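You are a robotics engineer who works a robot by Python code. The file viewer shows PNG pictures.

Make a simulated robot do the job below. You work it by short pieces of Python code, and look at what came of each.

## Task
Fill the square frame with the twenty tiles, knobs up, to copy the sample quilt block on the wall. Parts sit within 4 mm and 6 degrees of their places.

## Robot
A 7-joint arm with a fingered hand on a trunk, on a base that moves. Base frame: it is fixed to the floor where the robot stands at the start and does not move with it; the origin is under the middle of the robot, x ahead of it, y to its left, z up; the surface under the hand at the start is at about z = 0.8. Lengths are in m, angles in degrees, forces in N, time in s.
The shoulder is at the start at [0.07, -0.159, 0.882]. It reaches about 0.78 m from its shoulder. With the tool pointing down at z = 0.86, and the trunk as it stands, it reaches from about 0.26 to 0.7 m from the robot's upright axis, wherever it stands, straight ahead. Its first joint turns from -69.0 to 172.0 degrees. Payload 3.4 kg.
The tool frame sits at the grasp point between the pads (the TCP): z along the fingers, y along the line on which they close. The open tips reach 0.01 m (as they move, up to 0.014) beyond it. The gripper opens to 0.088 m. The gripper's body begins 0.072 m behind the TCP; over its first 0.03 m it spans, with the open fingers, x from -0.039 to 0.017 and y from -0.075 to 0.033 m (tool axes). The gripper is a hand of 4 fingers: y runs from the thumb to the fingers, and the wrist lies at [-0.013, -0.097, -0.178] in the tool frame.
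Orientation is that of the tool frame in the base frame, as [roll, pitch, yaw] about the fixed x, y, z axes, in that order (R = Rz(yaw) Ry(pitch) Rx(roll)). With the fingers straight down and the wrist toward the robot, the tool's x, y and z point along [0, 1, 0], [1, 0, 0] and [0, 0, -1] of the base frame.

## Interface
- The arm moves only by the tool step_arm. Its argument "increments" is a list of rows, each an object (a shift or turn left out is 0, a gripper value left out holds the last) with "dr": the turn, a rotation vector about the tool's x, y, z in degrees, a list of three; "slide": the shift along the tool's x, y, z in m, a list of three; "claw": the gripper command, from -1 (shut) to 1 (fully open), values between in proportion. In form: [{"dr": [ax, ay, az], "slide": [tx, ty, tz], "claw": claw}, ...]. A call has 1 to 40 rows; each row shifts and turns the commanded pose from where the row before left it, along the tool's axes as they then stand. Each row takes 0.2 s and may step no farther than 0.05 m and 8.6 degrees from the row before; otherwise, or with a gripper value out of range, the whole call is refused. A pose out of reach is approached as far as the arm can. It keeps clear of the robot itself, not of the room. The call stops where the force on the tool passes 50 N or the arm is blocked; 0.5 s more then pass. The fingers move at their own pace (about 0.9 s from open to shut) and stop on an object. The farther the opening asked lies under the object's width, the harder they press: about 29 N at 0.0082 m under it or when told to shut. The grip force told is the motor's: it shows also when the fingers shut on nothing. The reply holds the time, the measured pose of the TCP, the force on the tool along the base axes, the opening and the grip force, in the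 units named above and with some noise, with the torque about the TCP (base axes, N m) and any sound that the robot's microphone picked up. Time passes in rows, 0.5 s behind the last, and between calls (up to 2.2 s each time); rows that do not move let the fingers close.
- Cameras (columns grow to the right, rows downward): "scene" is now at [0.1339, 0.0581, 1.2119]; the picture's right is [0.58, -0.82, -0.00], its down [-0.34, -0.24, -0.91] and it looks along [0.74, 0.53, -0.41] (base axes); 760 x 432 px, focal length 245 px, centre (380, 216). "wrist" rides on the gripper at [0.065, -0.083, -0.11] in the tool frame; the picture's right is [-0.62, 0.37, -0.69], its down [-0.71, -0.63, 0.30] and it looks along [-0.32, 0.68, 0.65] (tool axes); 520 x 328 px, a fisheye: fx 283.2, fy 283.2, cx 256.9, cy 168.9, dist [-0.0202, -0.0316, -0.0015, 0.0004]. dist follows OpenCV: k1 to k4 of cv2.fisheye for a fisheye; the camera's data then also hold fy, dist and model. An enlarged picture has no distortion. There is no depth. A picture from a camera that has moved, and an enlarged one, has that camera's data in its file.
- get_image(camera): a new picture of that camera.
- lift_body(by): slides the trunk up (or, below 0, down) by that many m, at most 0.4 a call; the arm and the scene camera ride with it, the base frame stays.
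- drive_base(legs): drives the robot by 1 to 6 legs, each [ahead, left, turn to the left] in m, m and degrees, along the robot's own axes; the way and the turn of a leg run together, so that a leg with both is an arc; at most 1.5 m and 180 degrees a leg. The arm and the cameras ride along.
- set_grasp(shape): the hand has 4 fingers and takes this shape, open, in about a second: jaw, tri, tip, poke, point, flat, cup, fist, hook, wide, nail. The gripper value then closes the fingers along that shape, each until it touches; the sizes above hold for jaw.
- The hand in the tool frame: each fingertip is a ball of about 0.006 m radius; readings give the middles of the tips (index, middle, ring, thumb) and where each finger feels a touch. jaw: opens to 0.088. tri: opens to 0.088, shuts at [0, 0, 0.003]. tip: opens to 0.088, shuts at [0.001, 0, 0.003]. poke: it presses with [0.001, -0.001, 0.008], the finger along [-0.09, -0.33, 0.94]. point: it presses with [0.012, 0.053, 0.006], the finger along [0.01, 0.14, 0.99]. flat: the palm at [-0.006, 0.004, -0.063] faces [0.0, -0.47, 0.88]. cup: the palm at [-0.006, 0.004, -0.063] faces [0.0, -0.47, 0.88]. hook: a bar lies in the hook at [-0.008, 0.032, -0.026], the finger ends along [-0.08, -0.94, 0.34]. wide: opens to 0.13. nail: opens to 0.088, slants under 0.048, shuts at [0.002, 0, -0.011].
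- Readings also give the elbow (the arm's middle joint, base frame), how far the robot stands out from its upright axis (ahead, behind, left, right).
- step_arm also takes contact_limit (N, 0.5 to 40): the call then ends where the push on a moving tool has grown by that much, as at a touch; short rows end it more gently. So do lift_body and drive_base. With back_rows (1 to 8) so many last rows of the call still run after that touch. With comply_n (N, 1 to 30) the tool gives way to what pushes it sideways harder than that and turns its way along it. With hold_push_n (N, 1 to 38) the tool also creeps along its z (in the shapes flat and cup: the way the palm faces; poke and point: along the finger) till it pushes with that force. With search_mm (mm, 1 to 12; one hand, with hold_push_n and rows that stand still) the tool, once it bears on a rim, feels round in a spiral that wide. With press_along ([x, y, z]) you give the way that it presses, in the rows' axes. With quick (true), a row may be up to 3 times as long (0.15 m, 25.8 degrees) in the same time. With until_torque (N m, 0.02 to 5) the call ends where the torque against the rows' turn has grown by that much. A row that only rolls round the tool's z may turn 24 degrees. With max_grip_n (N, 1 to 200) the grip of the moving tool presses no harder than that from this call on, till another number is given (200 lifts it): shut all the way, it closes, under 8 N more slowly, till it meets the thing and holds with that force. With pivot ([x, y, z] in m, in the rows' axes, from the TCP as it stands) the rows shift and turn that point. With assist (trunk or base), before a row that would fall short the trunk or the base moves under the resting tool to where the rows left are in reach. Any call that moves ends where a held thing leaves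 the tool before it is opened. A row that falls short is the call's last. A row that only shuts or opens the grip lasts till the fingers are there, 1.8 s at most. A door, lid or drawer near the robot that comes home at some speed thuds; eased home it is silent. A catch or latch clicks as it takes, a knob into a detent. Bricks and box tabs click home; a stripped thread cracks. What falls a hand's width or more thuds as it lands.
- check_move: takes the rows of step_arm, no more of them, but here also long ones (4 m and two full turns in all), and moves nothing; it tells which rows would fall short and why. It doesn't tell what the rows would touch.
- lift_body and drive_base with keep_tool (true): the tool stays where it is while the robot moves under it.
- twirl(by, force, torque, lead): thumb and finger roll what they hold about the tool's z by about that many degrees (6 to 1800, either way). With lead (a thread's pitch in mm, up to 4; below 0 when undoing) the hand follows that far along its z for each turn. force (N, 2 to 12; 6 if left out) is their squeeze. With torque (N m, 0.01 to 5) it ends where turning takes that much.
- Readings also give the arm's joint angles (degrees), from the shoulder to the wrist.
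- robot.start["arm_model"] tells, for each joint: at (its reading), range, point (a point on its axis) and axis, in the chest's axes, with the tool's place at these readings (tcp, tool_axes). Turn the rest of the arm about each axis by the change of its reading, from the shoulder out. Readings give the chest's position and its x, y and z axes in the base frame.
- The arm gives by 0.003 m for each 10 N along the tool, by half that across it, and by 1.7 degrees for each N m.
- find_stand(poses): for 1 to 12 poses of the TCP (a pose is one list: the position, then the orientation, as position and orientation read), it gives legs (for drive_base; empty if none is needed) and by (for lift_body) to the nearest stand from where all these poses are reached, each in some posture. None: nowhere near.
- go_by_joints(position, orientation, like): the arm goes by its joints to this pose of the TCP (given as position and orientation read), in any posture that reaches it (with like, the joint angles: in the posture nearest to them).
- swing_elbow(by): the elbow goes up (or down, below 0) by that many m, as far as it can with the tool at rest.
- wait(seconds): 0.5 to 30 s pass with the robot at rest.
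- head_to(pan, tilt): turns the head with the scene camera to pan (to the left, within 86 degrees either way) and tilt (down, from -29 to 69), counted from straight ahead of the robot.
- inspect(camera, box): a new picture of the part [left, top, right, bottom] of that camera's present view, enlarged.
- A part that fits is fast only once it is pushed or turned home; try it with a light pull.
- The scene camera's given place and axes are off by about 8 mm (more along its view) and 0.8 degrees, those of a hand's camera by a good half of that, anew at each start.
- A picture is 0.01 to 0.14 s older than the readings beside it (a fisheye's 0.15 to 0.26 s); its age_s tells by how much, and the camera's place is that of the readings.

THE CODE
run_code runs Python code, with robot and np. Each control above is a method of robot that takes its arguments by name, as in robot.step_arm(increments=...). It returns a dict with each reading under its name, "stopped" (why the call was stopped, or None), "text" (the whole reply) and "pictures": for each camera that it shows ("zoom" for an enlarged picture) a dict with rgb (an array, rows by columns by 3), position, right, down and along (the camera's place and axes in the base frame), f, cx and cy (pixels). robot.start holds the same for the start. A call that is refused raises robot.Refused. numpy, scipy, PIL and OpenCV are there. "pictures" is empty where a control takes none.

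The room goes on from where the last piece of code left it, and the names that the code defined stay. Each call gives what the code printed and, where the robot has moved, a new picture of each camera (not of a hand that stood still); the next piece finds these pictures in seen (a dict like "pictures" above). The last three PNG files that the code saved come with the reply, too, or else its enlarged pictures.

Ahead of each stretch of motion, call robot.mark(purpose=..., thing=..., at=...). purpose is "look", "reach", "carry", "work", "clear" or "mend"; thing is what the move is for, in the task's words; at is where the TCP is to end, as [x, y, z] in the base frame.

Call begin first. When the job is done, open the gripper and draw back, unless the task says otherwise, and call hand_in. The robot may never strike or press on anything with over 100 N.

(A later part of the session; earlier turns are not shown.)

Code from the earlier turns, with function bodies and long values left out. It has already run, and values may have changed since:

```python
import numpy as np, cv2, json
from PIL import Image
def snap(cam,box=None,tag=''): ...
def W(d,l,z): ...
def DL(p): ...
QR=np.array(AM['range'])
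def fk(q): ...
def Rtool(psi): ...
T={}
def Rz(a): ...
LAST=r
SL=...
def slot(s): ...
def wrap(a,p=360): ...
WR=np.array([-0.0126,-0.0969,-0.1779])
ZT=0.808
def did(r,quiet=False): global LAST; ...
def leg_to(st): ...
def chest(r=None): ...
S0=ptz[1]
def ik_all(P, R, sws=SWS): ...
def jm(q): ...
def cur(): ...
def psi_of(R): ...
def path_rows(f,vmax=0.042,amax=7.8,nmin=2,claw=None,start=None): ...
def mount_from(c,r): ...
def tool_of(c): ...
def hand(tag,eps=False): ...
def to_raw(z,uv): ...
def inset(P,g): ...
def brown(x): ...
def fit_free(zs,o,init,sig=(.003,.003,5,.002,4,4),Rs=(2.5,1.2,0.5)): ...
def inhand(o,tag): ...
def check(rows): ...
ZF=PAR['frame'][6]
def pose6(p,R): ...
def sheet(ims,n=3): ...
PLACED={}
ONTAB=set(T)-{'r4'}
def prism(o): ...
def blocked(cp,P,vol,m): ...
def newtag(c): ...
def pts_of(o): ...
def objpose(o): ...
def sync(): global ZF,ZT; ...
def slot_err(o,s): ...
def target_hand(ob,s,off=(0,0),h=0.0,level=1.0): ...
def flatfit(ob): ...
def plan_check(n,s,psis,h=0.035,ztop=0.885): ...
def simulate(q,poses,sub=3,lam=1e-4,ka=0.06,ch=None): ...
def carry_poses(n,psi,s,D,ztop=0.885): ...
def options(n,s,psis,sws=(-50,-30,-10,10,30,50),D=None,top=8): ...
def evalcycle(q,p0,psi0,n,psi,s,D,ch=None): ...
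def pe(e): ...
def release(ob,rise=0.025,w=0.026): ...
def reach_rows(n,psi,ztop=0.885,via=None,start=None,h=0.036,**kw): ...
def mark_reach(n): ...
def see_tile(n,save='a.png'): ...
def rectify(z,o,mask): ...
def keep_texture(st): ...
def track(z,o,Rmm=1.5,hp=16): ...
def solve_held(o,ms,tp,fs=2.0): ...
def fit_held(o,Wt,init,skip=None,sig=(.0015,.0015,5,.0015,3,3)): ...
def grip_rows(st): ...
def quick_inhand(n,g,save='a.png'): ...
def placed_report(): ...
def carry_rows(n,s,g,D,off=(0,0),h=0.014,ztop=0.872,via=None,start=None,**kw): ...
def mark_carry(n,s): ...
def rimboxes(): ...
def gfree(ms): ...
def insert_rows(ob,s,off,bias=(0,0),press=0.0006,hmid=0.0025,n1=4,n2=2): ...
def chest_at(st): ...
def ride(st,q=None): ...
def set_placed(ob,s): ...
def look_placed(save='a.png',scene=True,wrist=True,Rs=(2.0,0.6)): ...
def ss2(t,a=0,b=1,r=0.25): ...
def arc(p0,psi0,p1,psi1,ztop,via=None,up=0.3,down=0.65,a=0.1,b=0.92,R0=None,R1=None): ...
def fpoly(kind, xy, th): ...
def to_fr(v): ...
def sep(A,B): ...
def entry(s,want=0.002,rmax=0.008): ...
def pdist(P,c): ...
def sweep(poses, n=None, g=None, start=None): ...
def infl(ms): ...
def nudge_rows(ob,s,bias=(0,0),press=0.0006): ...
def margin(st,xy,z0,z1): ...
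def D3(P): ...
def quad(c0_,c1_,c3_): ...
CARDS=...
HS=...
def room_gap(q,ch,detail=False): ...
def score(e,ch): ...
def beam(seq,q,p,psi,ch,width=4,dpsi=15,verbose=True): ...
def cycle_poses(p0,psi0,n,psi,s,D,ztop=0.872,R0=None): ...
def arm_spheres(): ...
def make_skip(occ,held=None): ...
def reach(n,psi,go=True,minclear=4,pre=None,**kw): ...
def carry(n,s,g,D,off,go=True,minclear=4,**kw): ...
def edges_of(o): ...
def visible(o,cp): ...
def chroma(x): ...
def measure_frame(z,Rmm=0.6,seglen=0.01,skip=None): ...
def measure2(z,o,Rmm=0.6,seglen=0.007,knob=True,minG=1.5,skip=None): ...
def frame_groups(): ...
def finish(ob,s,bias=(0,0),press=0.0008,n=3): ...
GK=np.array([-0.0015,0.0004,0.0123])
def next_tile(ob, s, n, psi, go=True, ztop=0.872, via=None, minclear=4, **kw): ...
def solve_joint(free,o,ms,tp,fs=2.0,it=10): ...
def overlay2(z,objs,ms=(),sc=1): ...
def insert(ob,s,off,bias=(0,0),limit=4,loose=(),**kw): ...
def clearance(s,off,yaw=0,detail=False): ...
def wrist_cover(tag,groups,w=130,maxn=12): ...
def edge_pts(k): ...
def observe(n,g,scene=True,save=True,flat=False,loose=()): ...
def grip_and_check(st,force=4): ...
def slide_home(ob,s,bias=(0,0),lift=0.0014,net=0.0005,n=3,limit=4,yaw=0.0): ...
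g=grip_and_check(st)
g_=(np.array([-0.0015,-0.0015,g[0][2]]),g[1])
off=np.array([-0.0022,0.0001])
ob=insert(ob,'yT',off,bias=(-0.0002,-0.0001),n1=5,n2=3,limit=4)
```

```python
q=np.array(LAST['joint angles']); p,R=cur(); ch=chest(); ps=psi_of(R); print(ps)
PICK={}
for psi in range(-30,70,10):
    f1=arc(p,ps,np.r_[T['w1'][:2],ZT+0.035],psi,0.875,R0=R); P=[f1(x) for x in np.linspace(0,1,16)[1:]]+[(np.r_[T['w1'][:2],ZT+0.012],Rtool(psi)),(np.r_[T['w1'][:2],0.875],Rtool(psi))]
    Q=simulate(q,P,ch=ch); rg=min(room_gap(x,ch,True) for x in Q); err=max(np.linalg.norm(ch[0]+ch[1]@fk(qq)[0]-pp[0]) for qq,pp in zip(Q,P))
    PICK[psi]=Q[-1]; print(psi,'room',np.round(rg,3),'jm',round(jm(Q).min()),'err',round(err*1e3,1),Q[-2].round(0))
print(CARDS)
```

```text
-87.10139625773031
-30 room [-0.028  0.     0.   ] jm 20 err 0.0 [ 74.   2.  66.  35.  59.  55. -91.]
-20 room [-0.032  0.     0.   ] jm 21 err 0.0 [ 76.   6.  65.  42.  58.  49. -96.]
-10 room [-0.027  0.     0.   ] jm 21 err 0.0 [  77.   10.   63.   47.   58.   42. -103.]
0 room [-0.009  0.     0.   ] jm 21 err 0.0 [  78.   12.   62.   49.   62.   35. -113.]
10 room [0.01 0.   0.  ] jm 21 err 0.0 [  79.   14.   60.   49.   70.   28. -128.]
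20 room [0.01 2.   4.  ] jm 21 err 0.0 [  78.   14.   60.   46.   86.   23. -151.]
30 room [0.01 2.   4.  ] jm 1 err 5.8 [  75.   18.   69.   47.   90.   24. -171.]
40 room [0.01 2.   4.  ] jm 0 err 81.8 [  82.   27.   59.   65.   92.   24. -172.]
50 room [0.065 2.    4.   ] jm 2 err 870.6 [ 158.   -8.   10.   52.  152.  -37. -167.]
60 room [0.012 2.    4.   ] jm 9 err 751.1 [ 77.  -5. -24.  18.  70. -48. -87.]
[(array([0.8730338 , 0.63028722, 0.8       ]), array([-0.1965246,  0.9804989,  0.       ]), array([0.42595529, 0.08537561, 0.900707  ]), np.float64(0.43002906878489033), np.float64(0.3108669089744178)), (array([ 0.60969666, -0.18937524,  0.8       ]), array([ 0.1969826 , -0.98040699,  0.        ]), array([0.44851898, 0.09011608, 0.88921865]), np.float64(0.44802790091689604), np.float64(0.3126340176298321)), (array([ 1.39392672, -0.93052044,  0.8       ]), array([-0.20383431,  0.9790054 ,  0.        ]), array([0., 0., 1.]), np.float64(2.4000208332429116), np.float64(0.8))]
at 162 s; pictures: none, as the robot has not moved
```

```python
import time
print(HS)
psi=18; f1=arc(p,ps,np.r_[T['w1'][:2],ZT+0.035],psi,0.875,R0=R); P=[f1(x) for x in np.linspace(0,1,16)[1:]]+[(np.r_[T['w1'][:2],ZT+0.012],Rtool(psi)),(np.r_[T['w1'][:2],0.9],Rtool(psi))]
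Q=simulate(q,P,ch=ch); qlift=Q[-1]; print(qlift.round(0),min(room_gap(x,ch,True) for x in Q))
def after_drive(st_,qq,n,s,psi_pick,D=None,ztop=0.9):
    ch2=chest_at(st_); p2,R2=ride(st_,qq); ps2=psi_of(R2); D0=wrap(slot(s)[2]-T[n][2]) if D is None else D
    f=arc(p2,ps2,np.r_[slot(s)[:2],ZF+0.012],psi_pick+D0,ztop,R0=R2); P=[f(x) for x in np.linspace(0,1,14)[1:]]; Q=simulate(qq,P,sub=2,ch=ch2)
    err=max(np.linalg.norm(ch2[0]+ch2[1]@fk(a)[0]-b[0]) for a,b in zip(Q,P)); return Q,P,err,ch2,psi_pick+D0
t0=time.time()
st_=(0.2,0.14,10)
for s in ('wL','wB'):
    Q2,P2,err,ch2,ps2=after_drive(st_,qlift,'w1',s,18); print(s,Q2[-1].round(0),round(jm(Q2).min()),round(err*1e3,1),np.round(DL(ride(st_,qlift)[0]),3))
    b=beam([('g4','gBR'),('b4','bR'),('w3','wB' if s=='wL' else 'wL'),('r2','rB')],Q2[-1],P2[-1][0],ps2,ch2,width=2,dpsi=20)
    print(time.time()-t0)
```

```text
[[ 0.07  -0.09  -0.12   0.032]
 [ 0.035 -0.08  -0.125  0.025]
 [-0.01  -0.015 -0.085  0.045]
 [-0.013 -0.064 -0.134  0.05 ]
 [-0.008  0.03  -0.045  0.03 ]
 [ 0.    -0.03  -0.04   0.025]
 [ 0.     0.     0.     0.025]]
[  90.   20.   59.   61.   81.   31. -141.] (np.float64(0.01035608524851335), 2, 4)
wL [ 86.   5.  58.  84.  62.  85. -39.] 28 0.0 [0.858 0.198]
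total 23.8
  6.7 gap 33 body 125 step 13 g4 gBR psi -35 D 80 jm 29 73 q4 [ 52. 133.] err 0 trav 641 [86, 56, 42, 52, 75, 30, -99] [95, 67, 38, 130, 9, 39, -95]
  5.1 gap 193 body 125 step 13 b4 bR psi -15 D -18 jm 30 31 q4 [ 53. 132.] err 0 trav 502 [84, 33, 49, 53, 67, 38, -94] [92, 34, 47, 116, 49, 84, -29]
  3.7 gap 181 body 124 step 8 w3 wB psi -35 D 44 jm 30 39 q4 [ 73. 130.] err 0 trav 374 [90, 43, 45, 73, 58, 52, -67] [91, 31, 44, 127, 27, 76, -48]
  8.2 gap 206 body 124 step 19 r2 rB psi 5 D -179 jm 17 38 q4 [ 52. 129.] err 0 trav 709 [85, 23, 47, 52, 70, 31, -105] [83, 35, 63, 84, 122, 77, 54]
2.9330766201019287
wB [  85.   54.   52.  125.   18.   38. -108.] 31 0.0 [0.858 0.198]
total 26.3
  5.3 gap 31 body 125 step 15 g4 gBR psi -35 D 80 jm 62 71 q4 [ 52. 133.] err 0 trav 502 [81, 58, 52, 52, 70, 33, -101] [87, 70, 47, 130, 12, 40, -101]
  5.4 gap 174 body 125 step 12 b4 bR psi 5 D -18 jm 34 35 q4 [ 55. 132.] err 0 trav 533 [83, 38, 52, 55, 72, 25, -119] [87, 44, 51, 121, 33, 80, -48]
  6.5 gap 142 body 170 step 10 w3 wL psi 5 D -46 jm 21 23 q4 [ 77. 124.] err 0 trav 566 [91, 54, 45, 77, 49, 25, -100] [81, 5, 64, 78, 63, 92, -35]
  9.1 gap 180 body 272 step 22 r2 rB psi -15 D -179 jm 8 38 q4 [46. 90.] err 0 trav 658 [78, 20, 62, 46, 61, 49, -92] [68, 44, 84, 88, 112, 77, 72]
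5.881755590438843
at 162 s; pictures: none, as the robot has not moved
```

```python
t0=time.time(); RES=[]
seqs={'A':[('g4','gBR'),('b4','bR'),('w3','wB'),('r2','rB')],'B':[('g4','gBR'),('b4','bR'),('w3','wB'),('r2','rL')],'C':[('g4','gBL'),('r2','rL'),('w3','wB'),('b4','bB')]}
for st_ in [(0.2,0.14,10),(0.17,0.14,10),(0.2,0.08,15),(0.2,0.2,0),(0.22,0.04,25)]:
    Q2,P2,err,ch2,ps2=after_drive(st_,qlift,'w1','wL',18); print('==',st_,Q2[-1].round(0),round(jm(Q2).min()),round(err*1e3,1),np.round(DL(ride(st_,qlift)[0]),3))
    for k,sq in seqs.items():
        b=beam(sq,Q2[-1],P2[-1][0],ps2,ch2,width=2,dpsi=20,verbose=False)
        if b: RES.append((b[0],st_,k,b)); print(k,round(b[0],1),[(round(e['sc'],1),int(e['psi']),round(e['D']),round(e['jm']),round(e['q4'][1])) for e in b[1]])
print(time.time()-t0)
```

```text
== (0.2, 0.14, 10) [ 86.   5.  58.  84.  62.  85. -39.] 28 0.0 [0.858 0.198]
A 23.8 [(np.float64(6.7), -35, 80, 29, 133), (np.float64(5.1), -15, -18, 30, 132), (np.float64(3.7), -35, 44, 30, 130), (np.float64(8.2), 5, -179, 17, 129)]
B 20.4 [(np.float64(6.7), -35, 80, 29, 133), (np.float64(5.1), -15, -18, 30, 132), (np.float64(3.7), -55, 44, 29, 125), (np.float64(4.9), -15, 91, 30, 124)]
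C 22.3 [(np.float64(6.2), -55, 80, 29, 125), (np.float64(4.5), -15, 91, 42, 120), (np.float64(3.6), 5, 44, 54, 130), (np.float64(8.0), -15, -108, 14, 130)]
== (0.17, 0.14, 10) [ 86.   4.  57.  77.  63.  81. -44.] 27 0.0 [0.828 0.198]
A 26.0 [(np.float64(7.0), -35, 80, 28, 127), (np.float64(5.9), -15, -18, 35, 127), (np.float64(3.9), -35, 44, 35, 125), (np.float64(9.2), 5, -179, 18, 124)]
B 71.8 [(np.float64(7.0), -35, 80, 28, 127), (np.float64(5.9), -15, -18, 35, 127), (np.float64(3.9), -35, 44, 35, 125), (np.float64(55.0), 5, 91, 8, 124)]
C 76.3 [(np.float64(7.2), -35, 80, 28, 120), (np.float64(54.4), 5, 91, 8, 116), (np.float64(5.9), 5, 44, 20, 125), (np.float64(8.8), 5, -108, 20, 124)]
== (0.2, 0.08, 15) [ 84.   0.  58.  75.  66.  85. -39.] 23 0.0 [0.85  0.195]
A 22.9 [(np.float64(6.1), -75, 80, 24, 134), (np.float64(5.1), -15, -18, 28, 133), (np.float64(3.4), -35, 44, 28, 125), (np.float64(8.3), 25, -179, 22, 124)]
B 19.1 [(np.float64(6.1), -75, 80, 24, 134), (np.float64(5.1), -15, -18, 28, 133), (np.float64(3.3), -55, 44, 27, 120), (np.float64(4.6), -15, 91, 28, 119)]
C 21.7 [(np.float64(5.7), -55, 80, 24, 123), (np.float64(4.2), -15, 91, 37, 113), (np.float64(3.3), 5, 44, 51, 128), (np.float64(8.4), -35, -108, 10, 128)]
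== (0.2, 0.2, 0) [ 86.   4.  57.  87.  58.  82. -43.] 27 0.0 [0.858 0.143]
no way for g4 gBR
no way for g4 gBR
no way for g4 gBL
== (0.22, 0.04, 25) [ 85.   6.  59.  78.  69.  88. -33.] 26 0.0 [0.84  0.266]
A 23.3 [(np.float64(6.0), -95, -10, 20, 108), (np.float64(5.6), -35, -18, 20, 112), (np.float64(3.8), -55, 44, 22, 122), (np.float64(7.9), 5, -179, 17, 121)]
B 19.7 [(np.float64(6.0), -95, -10, 20, 108), (np.float64(5.6), -35, -18, 20, 112), (np.float64(3.8), -55, 44, 22, 122), (np.float64(4.2), -15, 91, 24, 121)]
C 19.6 [(np.float64(5.5), -75, 80, 25, 123), (np.float64(3.9), -35, 91, 29, 115), (np.float64(3.5), -15, 44, 39, 132), (np.float64(6.7), -35, -108, 14, 131)]
46.03177857398987
at 162 s; pictures: none, as the robot has not moved
```

```python
t0=time.time()
seq2={'B':[('g3','gBL'),('r3','rB'),('b3','bB'),('k1','kL'),('y2','yB')],'C':[('g3','gBR'),('r3','rB'),('b3','bR'),('k1','kL'),('y2','yB')]}
for st_ in [(0.38,-0.08,30),(0.42,-0.1,30),(0.40,-0.02,20),(0.36,0.0,25)]:
    ch2=chest_at(st_); p0=np.r_[slot('kR')[:2],ZF+0.012]
    for ps0 in (60,):
        qq,el,D_=ik_all((ch2[1].T@(p0-ch2[0]))[None],(ch2[1].T@Rtool(ps0))[None],np.array([50.])); q0=qq[0,0]; print('==',st_,q0.round(0))
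        for k,sq in seq2.items():
            b=beam(sq,q0,p0,ps0,ch2,width=2,dpsi=20,verbose=False)
            if b: print(k,round(b[0],1),[(float(round(e['sc'],1)),int(e['psi']),round(e['D']),round(e['jm']),round(e['q4'][1]),round(e['gap']*1e3)) for e in b[1]])
print(time.time()-t0)
```

```text
== (0.38, -0.08, 30) [[ 101.   11.   35.  127.   19.   61.  -48.]
 [ 101.   11.   35.  127. -161.  -61.  132.]]
no way for g3 gBL
no way for g3 gBR
== (0.42, -0.1, 30) [[ 101.    0.   37.  127.   25.   65.  -42.]
 [ 101.    0.   37.  127. -155.  -65.  138.]]
Traceback (most recent call last):
  File "code44", line 5, in evalcycle
    P=cycle_poses(p0,psi0,n,psi,s,D); Q=simulate(q,P,sub=2,ch=ch); cp,cR=ch or chest()
                                        ~~~~~~~~^^^^^^^^^^^^^^^^^
  File "code43", line 4, in simulate
    p0,R0,_,_=fk(q); prev=(p0,R0)
              ~~^^^
  File "code10", line 12, in fk
    Ri=rodr(JA[i],np.radians(q[i]-Q0[i])); ti=JP[i]-Ri@JP[i]
  File "code10", line 7, in rodr
    K=np.array([[0,-a[2],a[1]],[a[2],0,-a[0]],[-a[1],a[0],0]]); return np.eye(3)+np.sin(t)*K+(1-np.cos(t))*K@K
                                                                                 ~~~~~~~~~^~
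ValueError: operands could not be broadcast together with shapes (7,) (3,3)
at 162 s; pictures: none, as the robot has not moved
```

```python
t0=time.time()
for st_ in [(0.42,-0.1,30),(0.42,-0.02,20),(0.44,-0.06,30),(0.40,0.02,25)]:
    ch2=chest_at(st_); p0=np.r_[slot('kR')[:2],ZF+0.012]
    for ps0 in (40,):
        qq,el,D_=ik_all((ch2[1].T@(p0-ch2[0]))[None],(ch2[1].T@Rtool(ps0))[None],np.array([50.])); q0=qq[0,0][0]; print('==',st_,q0.round(0))
        for k,sq in seq2.items():
            b=beam(sq,q0,p0,ps0,ch2,width=2,dpsi=20,verbose=False)
            if b: print(k,round(b[0],1),[(float(round(e['sc'],1)),int(e['psi']),round(e['D']),round(e['jm']),round(e['q4'][1]),round(e['gap']*1e3)) for e in b[1]])
print(time.time()-t0)
```

```text
== (0.42, -0.1, 30) [101.  -7.  40. 123.  41.  72. -28.]
B 48.4 [(12.2, 65, 9, 5, 127, 51), (8.4, -35, -87, 8, 126, 104), (11.9, 45, -7, 10, 120, 124), (7.2, -15, 91, 11, 127, 51), (8.7, 125, 25, 28, 129, 82)]
C 39.9 [(10.8, 5, -81, 11, 126, 47), (7.6, -55, -87, 12, 113, 117), (7.3, 25, 83, 25, 136, 123), (7.0, 45, 91, 28, 138, 45), (7.2, 145, 25, 28, 113, 71)]
== (0.42, -0.02, 20) [100.  -7.  36. 132.  31.  76. -26.]
B 56.2 [(14.8, 65, 9, 3, 135, 51), (9.6, -55, -87, 6, 132, 117), (11.9, -75, -7, 3, 109, 87), (9.5, -35, 91, 4, 131, 59), (10.3, -95, 25, 13, 135, 74)]
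C 66.1 [(10.3, -15, -81, 17, 135, 53), (7.1, -55, -87, 17, 120, 117), (19.6, -75, 83, 8, 135, 87), (19.4, 5, 91, 10, 142, 45), (9.6, 125, 25, 22, 130, 50)]
== (0.44, -0.06, 30) [101.  -9.  37. 131.  39.  77. -20.]
B 49.5 [(13.9, 65, 9, 3, 135, 51), (8.8, -55, -87, 6, 132, 117), (10.0, -95, -7, 9, 109, 59), (9.1, -55, 91, 10, 128, 43), (7.7, -115, 25, 18, 131, 70)]
C 53.7 [(9.2, -15, -81, 15, 134, 53), (6.9, -75, -87, 18, 119, 81), (14.7, -95, 83, 8, 125, 59), (13.9, -55, 91, 10, 133, 43), (8.9, -115, 25, 14, 131, 70)]
== (0.4, 0.02, 25) [ 99.   7.  28. 139.  20.  79. -26.]
B 50.7 [(15.2, -15, -81, 6, 142, 53), (9.0, -75, -87, 7, 122, 81), (9.1, -75, -7, 13, 121, 87), (9.4, -55, 91, 14, 135, 43), (8.0, -115, 25, 27, 137, 70)]
no way for b3 bR
44.11323857307434
at 162 s; pictures: none, as the robot has not moved
```

```python
t0=time.time()
def stand_for(sd,sl_,h):
    v=Rz(h)[:2,:2]@S0[:2]; return (round(sd-v[0],3),round(sl_-v[1],3),h)
for st_ in [stand_for(0.52,-0.2,45),stand_for(0.52,-0.2,55),stand_for(0.53,-0.15,55),stand_for(0.56,-0.2,55)]:
    ch2=chest_at(st_); p0=np.r_[slot('kR')[:2],ZF+0.012]
    for ps0 in (60,):
        qq,el,D_=ik_all((ch2[1].T@(p0-ch2[0]))[None],(ch2[1].T@Rtool(ps0))[None],np.array([50.])); q0=qq[0,0][0]; print('==',st_,q0.round(0))
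        for k,sq in seq2.items():
            b=beam(sq,q0,p0,ps0,ch2,width=2,dpsi=20,verbose=False)
            if b: print(k,round(b[0],1),[(float(round(e['sc'],1)),int(e['psi']),round(e['D']),round(e['jm']),round(e['q4'][1]),round(e['gap']*1e3)) for e in b[1]])
print(time.time()-t0)
```

```text
== (np.float64(0.359), np.float64(-0.137), 45) [102.  23.  33. 125.  22.  60. -48.]
no way for g3 gBL
no way for g3 gBR
== (np.float64(0.35), np.float64(-0.166), 55) [103.  33.  31. 125.  22.  60. -48.]
no way for g3 gBL
no way for g3 gBR
== (np.float64(0.36), np.float64(-0.116), 55) [103.  38.  26. 133.  14.  66. -45.]
B 37.5 [(8.1, 65, 9, 35, 136, 51), (6.5, -55, -87, 32, 130, 117), (5.2, -55, -7, 28, 107, 123), (7.3, -55, 91, 28, 125, 43), (10.4, -115, 25, 17, 128, 58)]
C 45.7 [(8.6, 5, -81, 39, 136, 47), (6.9, -35, -87, 28, 122, 133), (7.9, 45, 83, 29, 135, 125), (12.4, 25, 91, 2, 136, 43), (9.8, -15, 25, 22, 139, 119)]
== (np.float64(0.39), np.float64(-0.166), 55) [102.  25.  32. 127.  25.  66. -42.]
B 35.0 [(6.5, 65, 9, 24, 130, 51), (6.1, -55, -87, 25, 124, 117), (7.6, -55, -7, 17, 98, 123), (7.5, -55, 91, 17, 119, 43), (7.4, -115, 25, 23, 122, 70)]
C 33.2 [(6.9, 5, -81, 32, 130, 47), (6.6, -35, -87, 26, 116, 133), (5.4, -55, 83, 26, 131, 123), (7.4, -55, 91, 25, 135, 43), (6.9, -95, 25, 24, 124, 87)]
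25.081634044647217
at 162 s; pictures: none, as the robot has not moved
```

```python
st=next_tile(ob,'yT','w1',18,ztop=0.878,down=0.7)
if st:
    ph,Rh=hand(st['tw']); pk,Rk=objpose(st['o']); R1=Rtool(psi_of(Rh)); p1=pk-R1@GK
    print('grip gap',sweep([(p1,R1)],'w1',None,start=(ph,Rh)),'knob z',pk[2],'hand',ph,cur()[0], room_gap(np.array(LAST['joint angles']),chest(),True))
```

```text
21 rows; every row is in reach ; gap (np.float64(16.5), 1, 'tips', 'r1') room [0.011 2.    4.   ] ; sim [  82.   17.   59.   53.   80.   26. -142.] jm 20
    {"joints allow a turn about the tool's z of": [230.0, -110.0]}
t 169.3 p [1.0105, 0.5594, 0.8413] o [-179.8, 0.4, 108.3] F [0.4, 0.0, 0.4] w 0.0245 gf 0.2 q [81.7, 16.3, 59.0, 52.6, 78.8, 25.9, -141.6] elb [0.7012, 0.3894, 1.1637] stop None
    {'mean force': [0.07, 0.17, -0.06], "joints allow a turn about the tool's z of": [60.0, 0.0]}
see w1 21 res 0.024 shift [ 0.5 -0.5  0.  -1.5] sd [0.14 0.1  0.11 0.2 ] in hand [-3.7  0.9 33.7]
grip gap (9000.0,) knob z 0.8073961714810636 hand [1.01026986 0.55947216 0.84104856] [1.0105 0.5594 0.8413] (np.float64(0.01131764913706948), 2, 4)
at 169 s; pictures: scene, wrist, a.png
```

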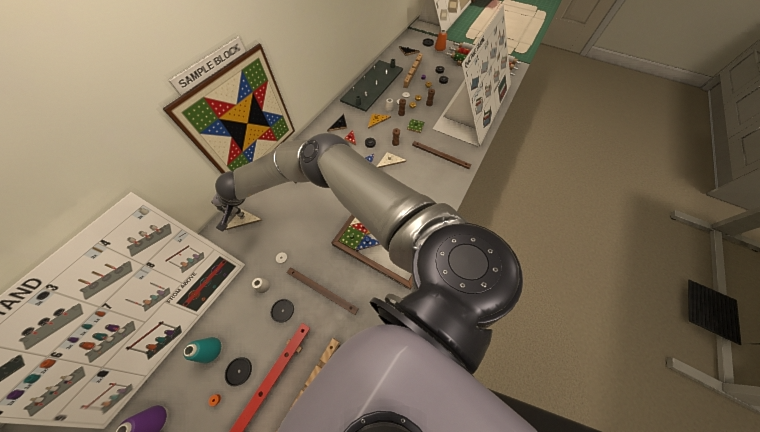

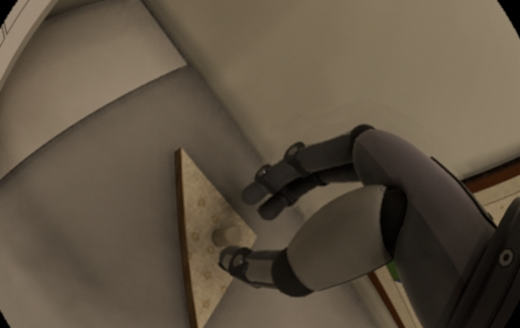

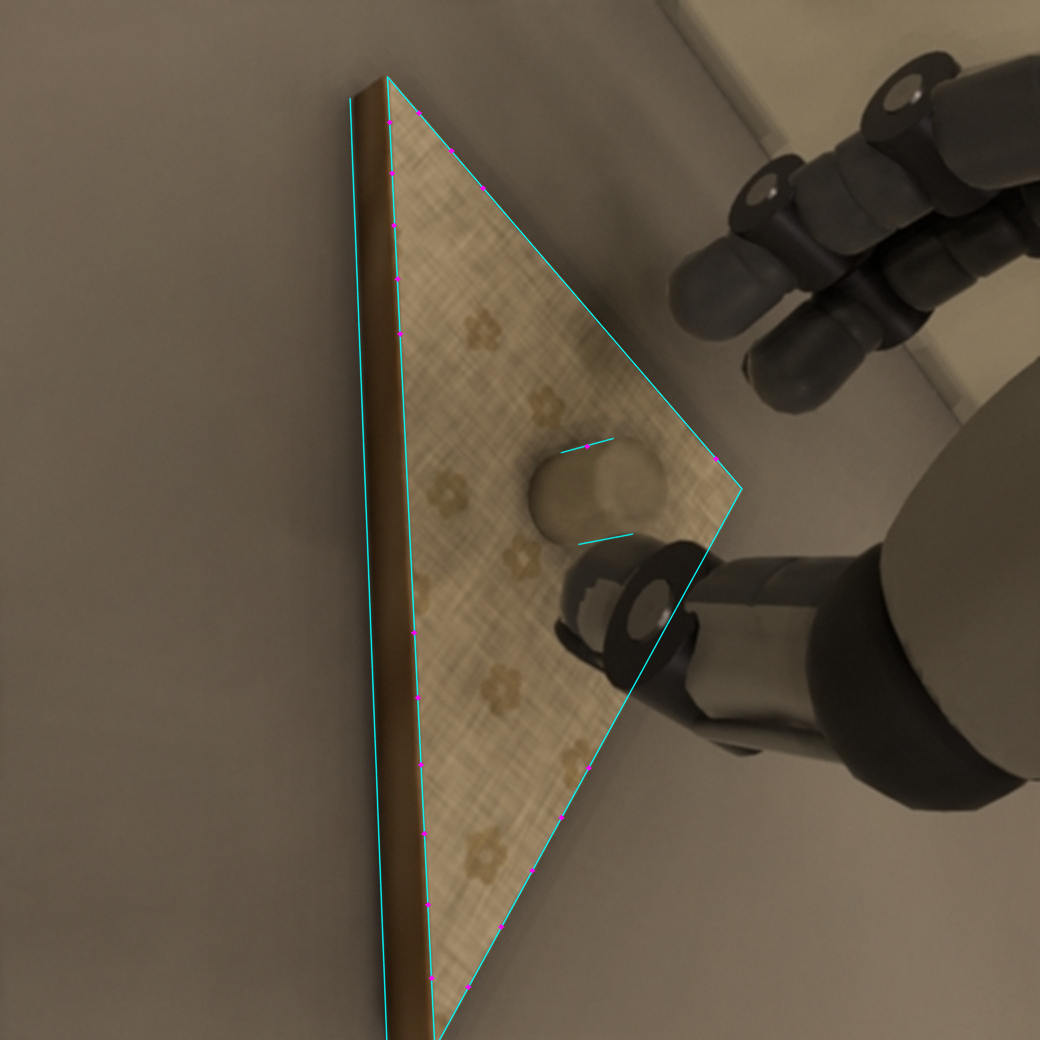

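```python
g=grip_and_check(st)
```

```text
t 172.0 p [1.0107, 0.5558, 0.8202] o [179.9, 0.0, 108.3] F [-0.5, 0.2, 0.5] w 0.0024 gf 2.9 q [80.0, 15.5, 58.7, 49.9, 80.6, 24.1, -143.7] elb [0.7004, 0.3915, 1.1495] stop None
    {'mean force': [0.15, -0.12, 0.06], 'touch': [[0.0043, 0.0034, 0.0033], [-0.0058, 0.005, 0.0034], None, [-0.0019, -0.0051, 0.0029]], "joints allow a turn about the tool's z of": [60.0, 0.0]}
in hand [-1.9  0.7 12.4] turn vs expected [ 0.6 -0.1 -1.2] pts 14 101 res 0.34 sd [0.02 0.01 0.04 0.03 0.06 0.08]
at 172 s; pictures: scene, wrist, 610_zoom.png
```

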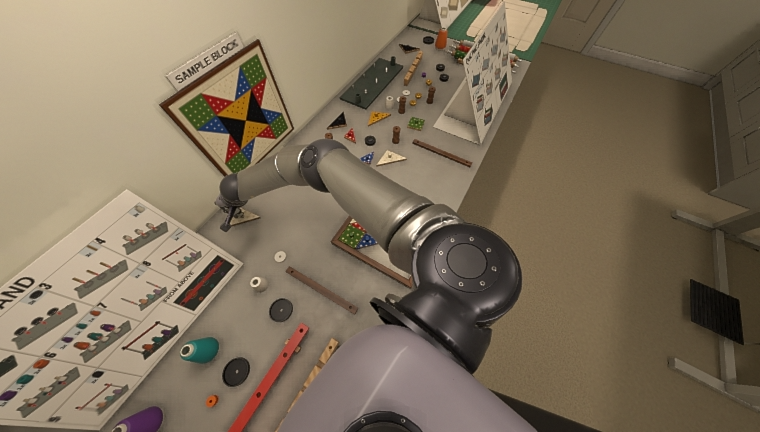

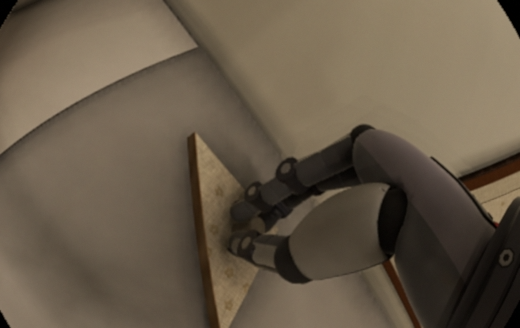

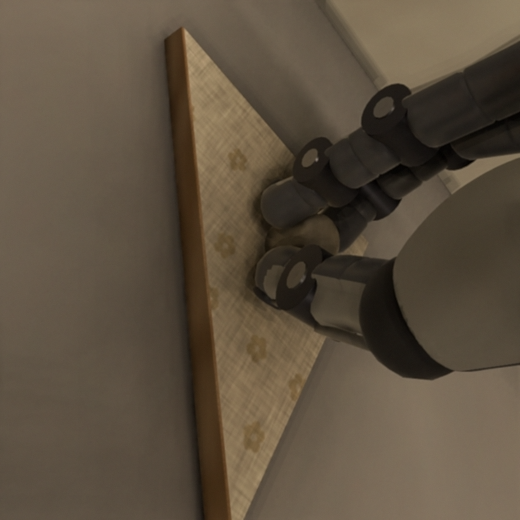

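```python
A1=(0.20,0.10,14)
def drive_sweep(st_,q,n=None,g=None,ch0=None,N=16):
    x,y,h=LAST['robot x, y, heading']; leg=leg_to(st_); out=[]; poses=[]; zc=chest()[0][2]
    for t in np.linspace(0,1,N+1):
        a=np.radians(leg[2]*t); V=np.eye(2) if abs(a)<1e-6 else np.array([[np.sin(a),-(1-np.cos(a))],[1-np.cos(a),np.sin(a)]])/a
        xy=np.array([x,y])+Rz(h)[:2,:2]@V@(np.array(leg[:2])*t); ch_=(np.r_[xy,zc],Rz(h+leg[2]*t)); p_,R_,_,_=fk(q); poses.append((ch_[0]+ch_[1]@p_,ch_[1]@R_)); out.append((room_gap(q,ch_,True),DL(ch_[0])))
    print('leg',np.round(leg,3),'room',np.round(min(o[0] for o in out),3),'base d max',round(max(o[1][0] for o in out),3),'things',sweep(poses[1:],n,g,start=poses[0]),'hand path',[np.round(DL(pp[0]),2).tolist() for pp in poses[::4]],'psi',round(psi_of(poses[-1][1])))
    return leg
p,R=cur(); f=arc(p,psi_of(R),W(1.0,0.32,0.89),-5,0.89,R0=R,up=0.55,down=0.9,a=0.15,b=1.0)
rows,poses=path_rows(f); Q=simulate(LAST['joint angles'],poses); ch=chest(); print(len(rows),check(rows),min(room_gap(x,ch,True) for x in Q),sweep(poses,'w1',g),Q[-1].round(0))
leg=drive_sweep(A1,Q[-1],'w1',g)
```

```text
6 every row is in reach (np.float64(0.011688093959056248), 2, 4) (9000.0,) [ 96.  34.  55.  98.  47.  53. -85.]
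leg [-0.285 -0.403 24.   ] room [0.087 0.    6.   ] base d max 0.469 things (np.float64(31.0), 8, 'tile', 'g1') hand path [[1.0, 0.33], [0.93, 0.29], [0.87, 0.25], [0.81, 0.2], [0.76, 0.15]] psi 19
at 172 s; pictures: scene, wrist
```

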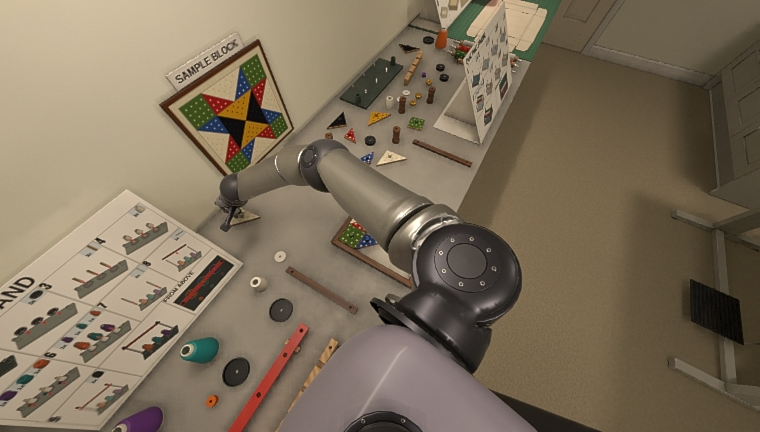

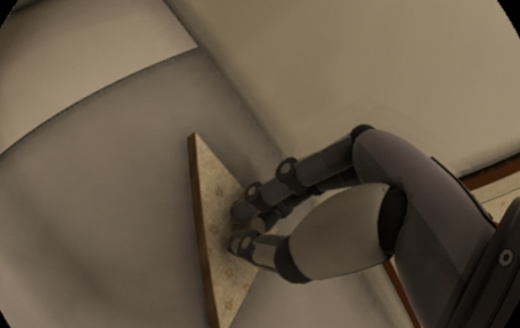

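```python
p,R=cur(); f=arc(p,psi_of(R),W(0.98,0.345,0.89),-12,0.89,R0=R,up=0.55,down=0.9,a=0.15,b=1.0)
rows,poses=path_rows(f,nmin=7); Q=simulate(LAST['joint angles'],poses); ch=chest(); c_=check(rows); rg=min(room_gap(x,ch,True) for x in Q); print(len(rows),c_,rg,Q[-1].round(0))
leg=drive_sweep(A1,Q[-1],'w1',g)
assert c_.startswith('every') and rg[0]>0.008
mark_carry('w1','wL')
r=did(robot.step_arm(increments=rows))
r=did(robot.drive_base(legs=[leg_to(A1)])); print(r['robot x, y, heading'],DL(np.r_[r['robot x, y, heading'][:2],0]))
r=did(robot.head_to(pan=-15,tilt=42),True)
```

```text
7 every row is in reach (np.float64(0.011579347522871264), 2, 4) [ 96.  31.  56. 102.  46.  62. -74.]
leg [-0.285 -0.403 24.   ] room [0.069 0.    6.   ] base d max 0.469 things (np.float64(30.9), 8, 'tile', 'g1') hand path [[0.98, 0.35], [0.91, 0.31], [0.85, 0.27], [0.79, 0.22], [0.73, 0.16]] psi 12
t 174.0 p [0.8883, 0.5416, 0.8906] o [-180.0, 0.3, 77.7] F [0.3, -0.3, -0.1] w 0.0012 gf 4.6 q [96.1, 30.6, 56.3, 102.0, 46.6, 62.8, -74.1] elb [0.6865, 0.3209, 1.2211] stop None
    {'touch': [[0.004, 0.0027, 0.0037], [-0.0052, 0.0056, 0.0039], None, [-0.0013, -0.0055, 0.0029]], "joints allow a turn about the tool's z of": [130.0, -50.0]}
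t 177.3 p [0.6834, 0.3026, 0.8899] o [-179.9, 0.2, 101.1] F [-0.3, 0.2, 1.2] w 0.0023 gf 3.7 q [96.2, 30.6, 56.2, 102.0, 46.7, 62.8, -74.3] elb [0.5878, 0.0207, 1.2224] stop None
    {'touch': [[0.0045, 0.0036, 0.0042], [-0.0048, 0.0047, 0.0026], None, [-0.0011, -0.0049, 0.0034]]}
[0.1725, 0.1337, 25.3] [0.19652825 0.09491357]
    {'touch': [[0.0041, 0.0036, 0.0036], [-0.0051, 0.0048, 0.0029], None, [-0.0011, -0.0048, 0.0035]]}
at 179 s; pictures: scene, wrist
```

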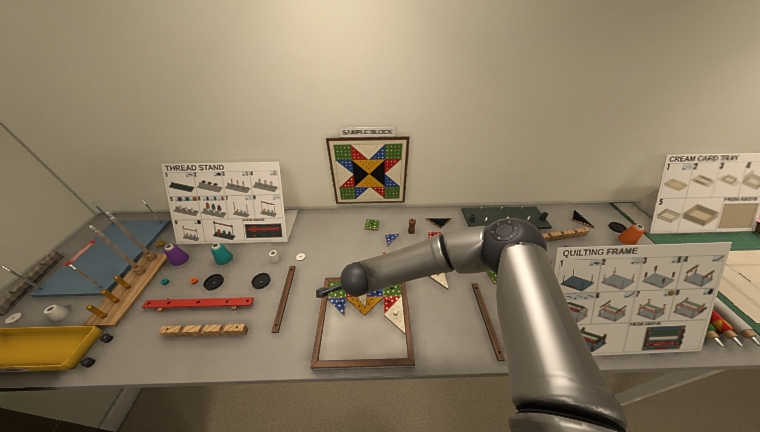

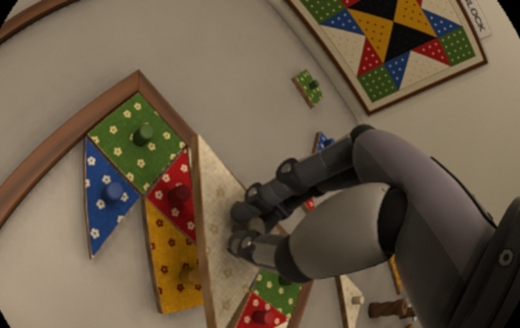

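```python
g=quick_inhand('w1',g,save=None)
off=entry('wL',0.002)
ob=carry('w1','wL',g,-24,off,ztop=0.885,up=0.3,down=0.45,a=0.0,b=0.8)
```

```text
in hand [-2.5  0.6 12.7] turn vs expected [ 0.1 -1.8  3. ] pts 25 104 res 0.27 sd [0.02 0.01 0.04 0.03 0.07 0.07]
entry wL [-4.5 -1.5] {'wall': 2.4, 'bL': 2.3} home {'wall': 0.9, 'bL': 0.2, 'gTL': 1.8}
9 rows; every row is in reach ; gap (np.float64(8.6), 6, 'tile', 'b1') room [ 0.22  1.   13.  ] ; sim [ 83.   5.  64.  81.  60.  90. -42.] jm 24
t 181.1 p [0.6118, 0.3678, 0.8509] o [180.0, 0.0, 62.0] F [-0.6, 0.1, 0.1] w 0.0024 gf 3.0 q [83.2, 4.7, 64.4, 80.6, 60.4, 89.8, -41.8] elb [0.5537, 0.1426, 1.1629] stop None
    {'mean force': [0.25, 0.19, -0.17], 'touch': [[0.0027, 0.0038, 0.0045], [-0.0062, 0.0063, 0.0025], None, [-0.0019, -0.0044, 0.0031]], "joints allow a turn about the tool's z of": [70.0, -210.0]}
obs w1@w96 frame 71 65 laid 114 unseen ['rR', 'bL', 'gTR', 'bT', 'yT'] e [ 1.   0.4 -0.1] | tile 42 0 16 res 0.3 shift [ 0.4  0.4 -1.4  0.5 -0.5  2. ] sd [0.2  0.19 0.23 0.2  0.48 0.24]
   in hand [-2.3  0.8 12.5] turned [ 1.4  0.4 -1.7]
slot error [-3.78 -0.87  1.57 15.84 -0.4   2.69]
rR[0.9, -0.3, 0.5] bL[-0.7, 0.3, 0.2] wR[0.7, 0.6, 0.6] gTR[-0.1, 0.6, 0.2] gTL[0.2, 0.1, 0.2] wT[0.6, 0.2, 0.0] bT[-0.2, -0.0, -0.9] rT[1.3, -1.1, 0.7] yT[1.1, -0.1, -0.2]
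at 181 s; pictures: scene, wrist, a.png
```

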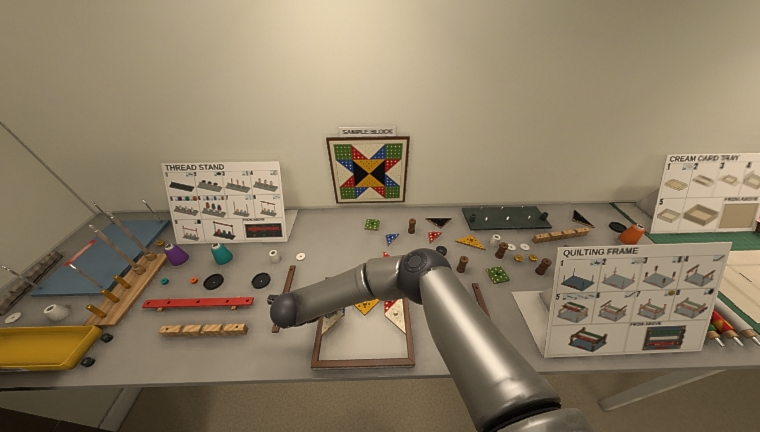

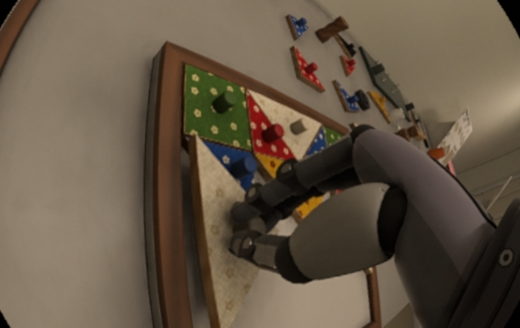

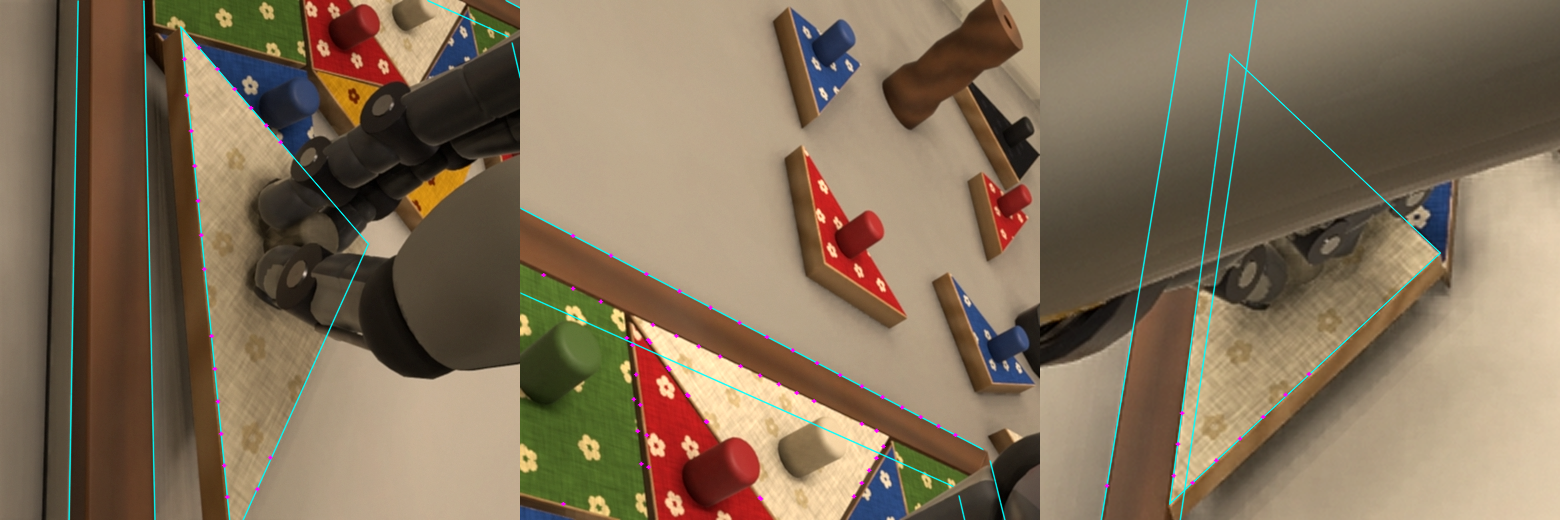

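```python
ob=insert(ob,'wL',off,bias=(0.0002,0.0005),n2=3,limit=4,hmid=0.0035)
```

```text
entry {'wall': 1.9, 'bL': 2.5} home {'wall': 0.4, 'bL': 0.4, 'gTL': 1.6}
t 183.3 p [0.6162, 0.3707, 0.8347] o [177.7, -1.9, 60.5] F [-0.1, -0.3, 0.3] w 0.004 gf 2.9 q [81.1, 2.6, 62.4, 77.6, 58.0, 89.2, -38.5] elb [0.5484, 0.1501, 1.1499] stop None
    {'mean force': [-0.39, -0.18, 0.14], 'touch': [[0.0027, 0.0035, 0.0041], [-0.0061, 0.0065, 0.0026], None, [-0.002, -0.0053, 0.0019]], "joints allow a turn about the tool's z of": [70.0, -210.0]}
obs w1@w98 frame 63 64 laid 99 unseen ['rR', 'bL', 'gTR', 'bT', 'yT'] e [0.3 0.3 1.4] | tile 31 59 6 res 0.3 shift [ 0.2  0.1 -0.1 -0.   0.   0.1] sd [0.16 0.09 0.08 0.16 0.11 0.09]
   in hand [-2.6  0.5 12.3] turned [ 0.7 -0.3  0.3]
slot error (free fit) [ 0.2   0.33 -0.3  -0.03  0.26  0.49]
rR[0.9, -0.3, 0.5] bL[-0.4, 0.3, -0.2] wR[0.6, 0.6, 0.6] gTR[-0.1, 0.6, 0.2] gTL[0.3, 0.0, 0.2] wT[0.6, 0.2, -0.0] bT[-0.2, -0.0, -0.9] rT[1.4, -1.2, 0.9] yT[1.1, -0.1, -0.2]
at 183 s; pictures: scene, wrist, a.png
```

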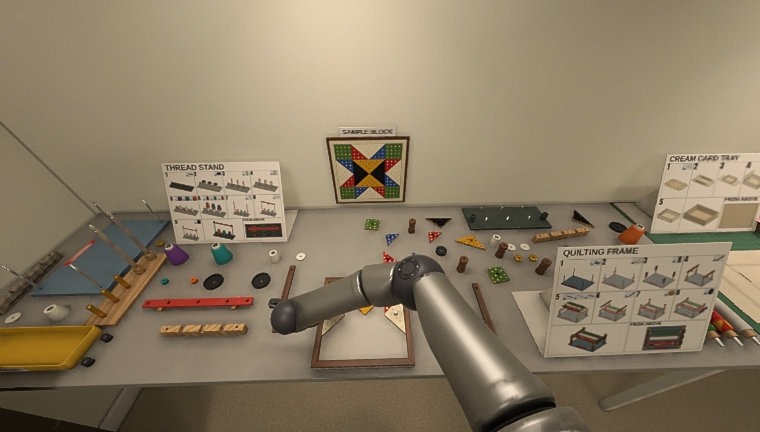

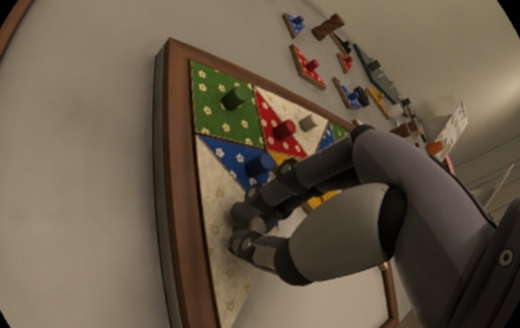

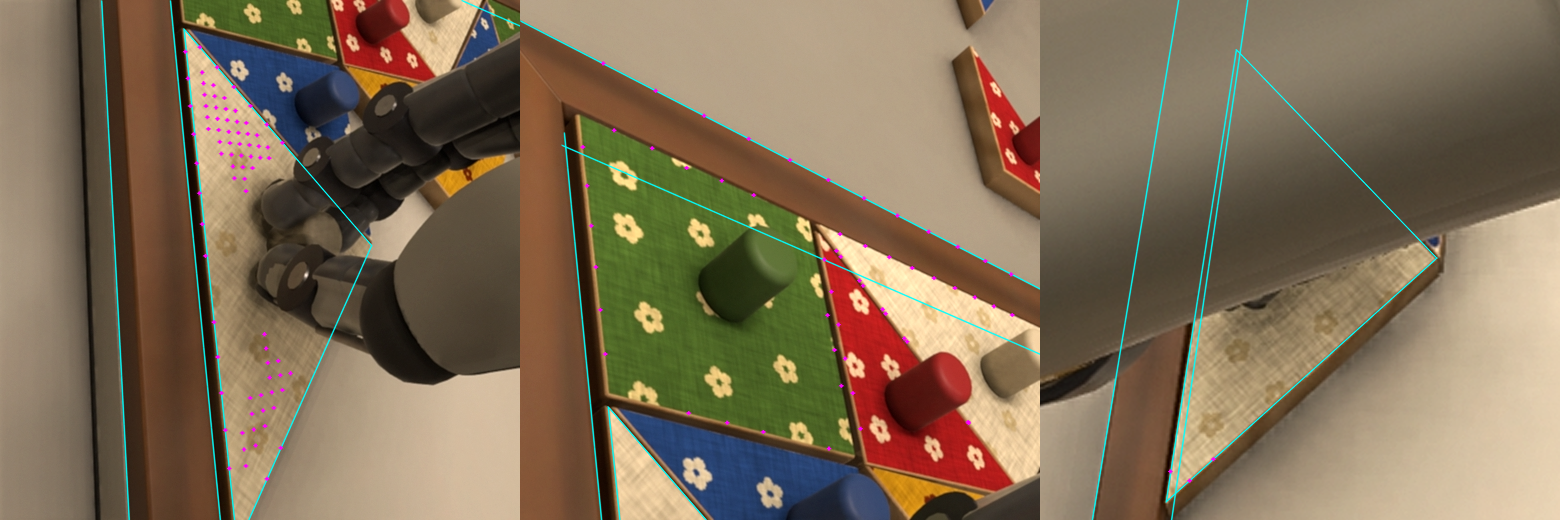

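```python
def options(n,s,psis,Ds=None):
    q=np.array(LAST['joint angles']); p,R=cur(); ch=chest(); ps=psi_of(R); D0=wrap(slot(s)[2]-T[n][2],90 if n[0]=='g' else 360)
    for D in (Ds or ([D0,D0-90*np.sign(D0)] if n[0]=='g' else [D0])):
        for psi in psis:
            e=evalcycle(q,p,ps,n,psi,s,D,ch=ch); sc=score(e,ch); R1=Rtool(psi); p1=np.r_[T[n][:2],ZT]-R1@GK
            sw=sweep([(p1,R1)],n,None,start=(p1+[0,0,0.03],R1))
            print('%.1f gap %d body %d step %d'%(sc,e['gap']*1e3,e['body']*1e3,e['step']),[str(x) for x in sw],end=' '); pe(e)
print(psi_of(cur()[1]))
options('g4','gBR',range(-95,10,15))
ts=newtag('s'); cs=snap('scene',None,ts); z=snap('scene',[440,228,566,300],ts); Image.fromarray(z['rgb']).resize((1520,864),Image.LANCZOS).save('a.png')
```

```text
-29.5762978524067
18.2 gap 94 body 267 step 27 ['26.2', '0', 'palm', 'spool3'] g4 gBR psi -95 D -10 jm 15 19 q4 [ 12. 100.] err 8 trav 642 [69, 36, 66, 15, 83, 73, -70] [82, 30, 64, 97, 91, 96, 19]
8.3 gap 68 body 244 step 15 ['26.2', '0', 'palm', 'spool3'] g4 gBR psi -80 D -10 jm 15 19 q4 [ 34. 105.] err 0 trav 577 [74, 45, 61, 34, 77, 65, -70] [83, 30, 61, 101, 84, 96, 11]
8.2 gap 55 body 219 step 12 ['26.2', '0', 'palm', 'spool3'] g4 gBR psi -65 D -10 jm 15 18 q4 [ 50. 111.] err 0 trav 568 [79, 53, 56, 50, 70, 57, -73] [84, 30, 59, 107, 76, 97, 3]
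8.4 gap 44 body 194 step 11 ['16.7', '0', 'ring', 'spool3'] g4 gBR psi -50 D -10 jm 15 18 q4 [ 58. 117.] err 0 trav 599 [83, 58, 52, 58, 65, 48, -79] [84, 31, 58, 112, 66, 97, -5]
10.1 gap 25 body 170 step 12 ['11.1', '0', 'ring', 'spool3'] g4 gBR psi -35 D -10 jm 17 19 q4 [ 63. 122.] err 0 trav 652 [86, 62, 48, 63, 61, 37, -88] [84, 33, 56, 117, 56, 96, -14]
15.8 gap 6 body 148 step 12 ['14.3', '0', 'ring', 'spool3'] g4 gBR psi -20 D -10 jm 19 21 q4 [ 64. 127.] err 0 trav 733 [89, 65, 43, 64, 63, 25, -101] [84, 36, 54, 122, 45, 94, -25]
21.8 gap -13 body 132 step 17 ['15.2', '0', 'ring', 'spool3'] g4 gBR psi -5 D -10 jm 25 26 q4 [ 61. 131.] err 0 trav 879 [91, 65, 38, 61, 83, 13, -132] [86, 40, 50, 127, 35, 89, -35]
16.2 gap 93 body 132 step 30 ['26.2', '0', 'palm', 'spool3'] g4 gBR psi -95 D 80 jm 23 26 q4 [ 12. 130.] err 8 trav 634 [69, 36, 66, 15, 83, 73, -70] [85, 40, 51, 127, 34, 89, -36]
6.1 gap 68 body 121 step 16 ['26.2', '0', 'palm', 'spool3'] g4 gBR psi -80 D 80 jm 24 33 q4 [ 34. 133.] err 0 trav 559 [74, 45, 61, 34, 77, 65, -70] [86, 46, 49, 130, 24, 82, -49]
6.2 gap 55 body 116 step 13 ['26.2', '0', 'palm', 'spool3'] g4 gBR psi -65 D 80 jm 24 43 q4 [ 50. 135.] err 0 trav 523 [79, 53, 56, 50, 70, 57, -73] [86, 52, 47, 132, 16, 72, -62]
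6.2 gap 44 body 117 step 12 ['16.7', '0', 'ring', 'spool3'] g4 gBR psi -50 D 80 jm 25 55 q4 [ 58. 135.] err 0 trav 525 [83, 58, 52, 58, 65, 48, -79] [87, 58, 46, 132, 10, 60, -76]
7.5 gap 25 body 126 step 12 ['11.1', '0', 'ring', 'spool3'] g4 gBR psi -35 D 80 jm 25 69 q4 [ 63. 134.] err 0 trav 556 [86, 62, 48, 63, 61, 37, -88] [89, 63, 45, 130, 10, 46, -92]
13.3 gap 6 body 140 step 12 ['14.3', '0', 'ring', 'spool3'] g4 gBR psi -20 D 80 jm 25 61 q4 [ 64. 131.] err 0 trav 617 [89, 65, 43, 64, 63, 25, -101] [91, 66, 45, 127, 16, 32, -111]
21.0 gap -13 body 159 step 17 ['15.2', '0', 'ring', 'spool3'] g4 gBR psi -5 D 80 jm 20 32 q4 [ 61. 126.] err 0 trav 722 [91, 65, 38, 61, 83, 13, -132] [93, 67, 43, 123, 35, 20, -140]
at 183 s; pictures: a.png
```

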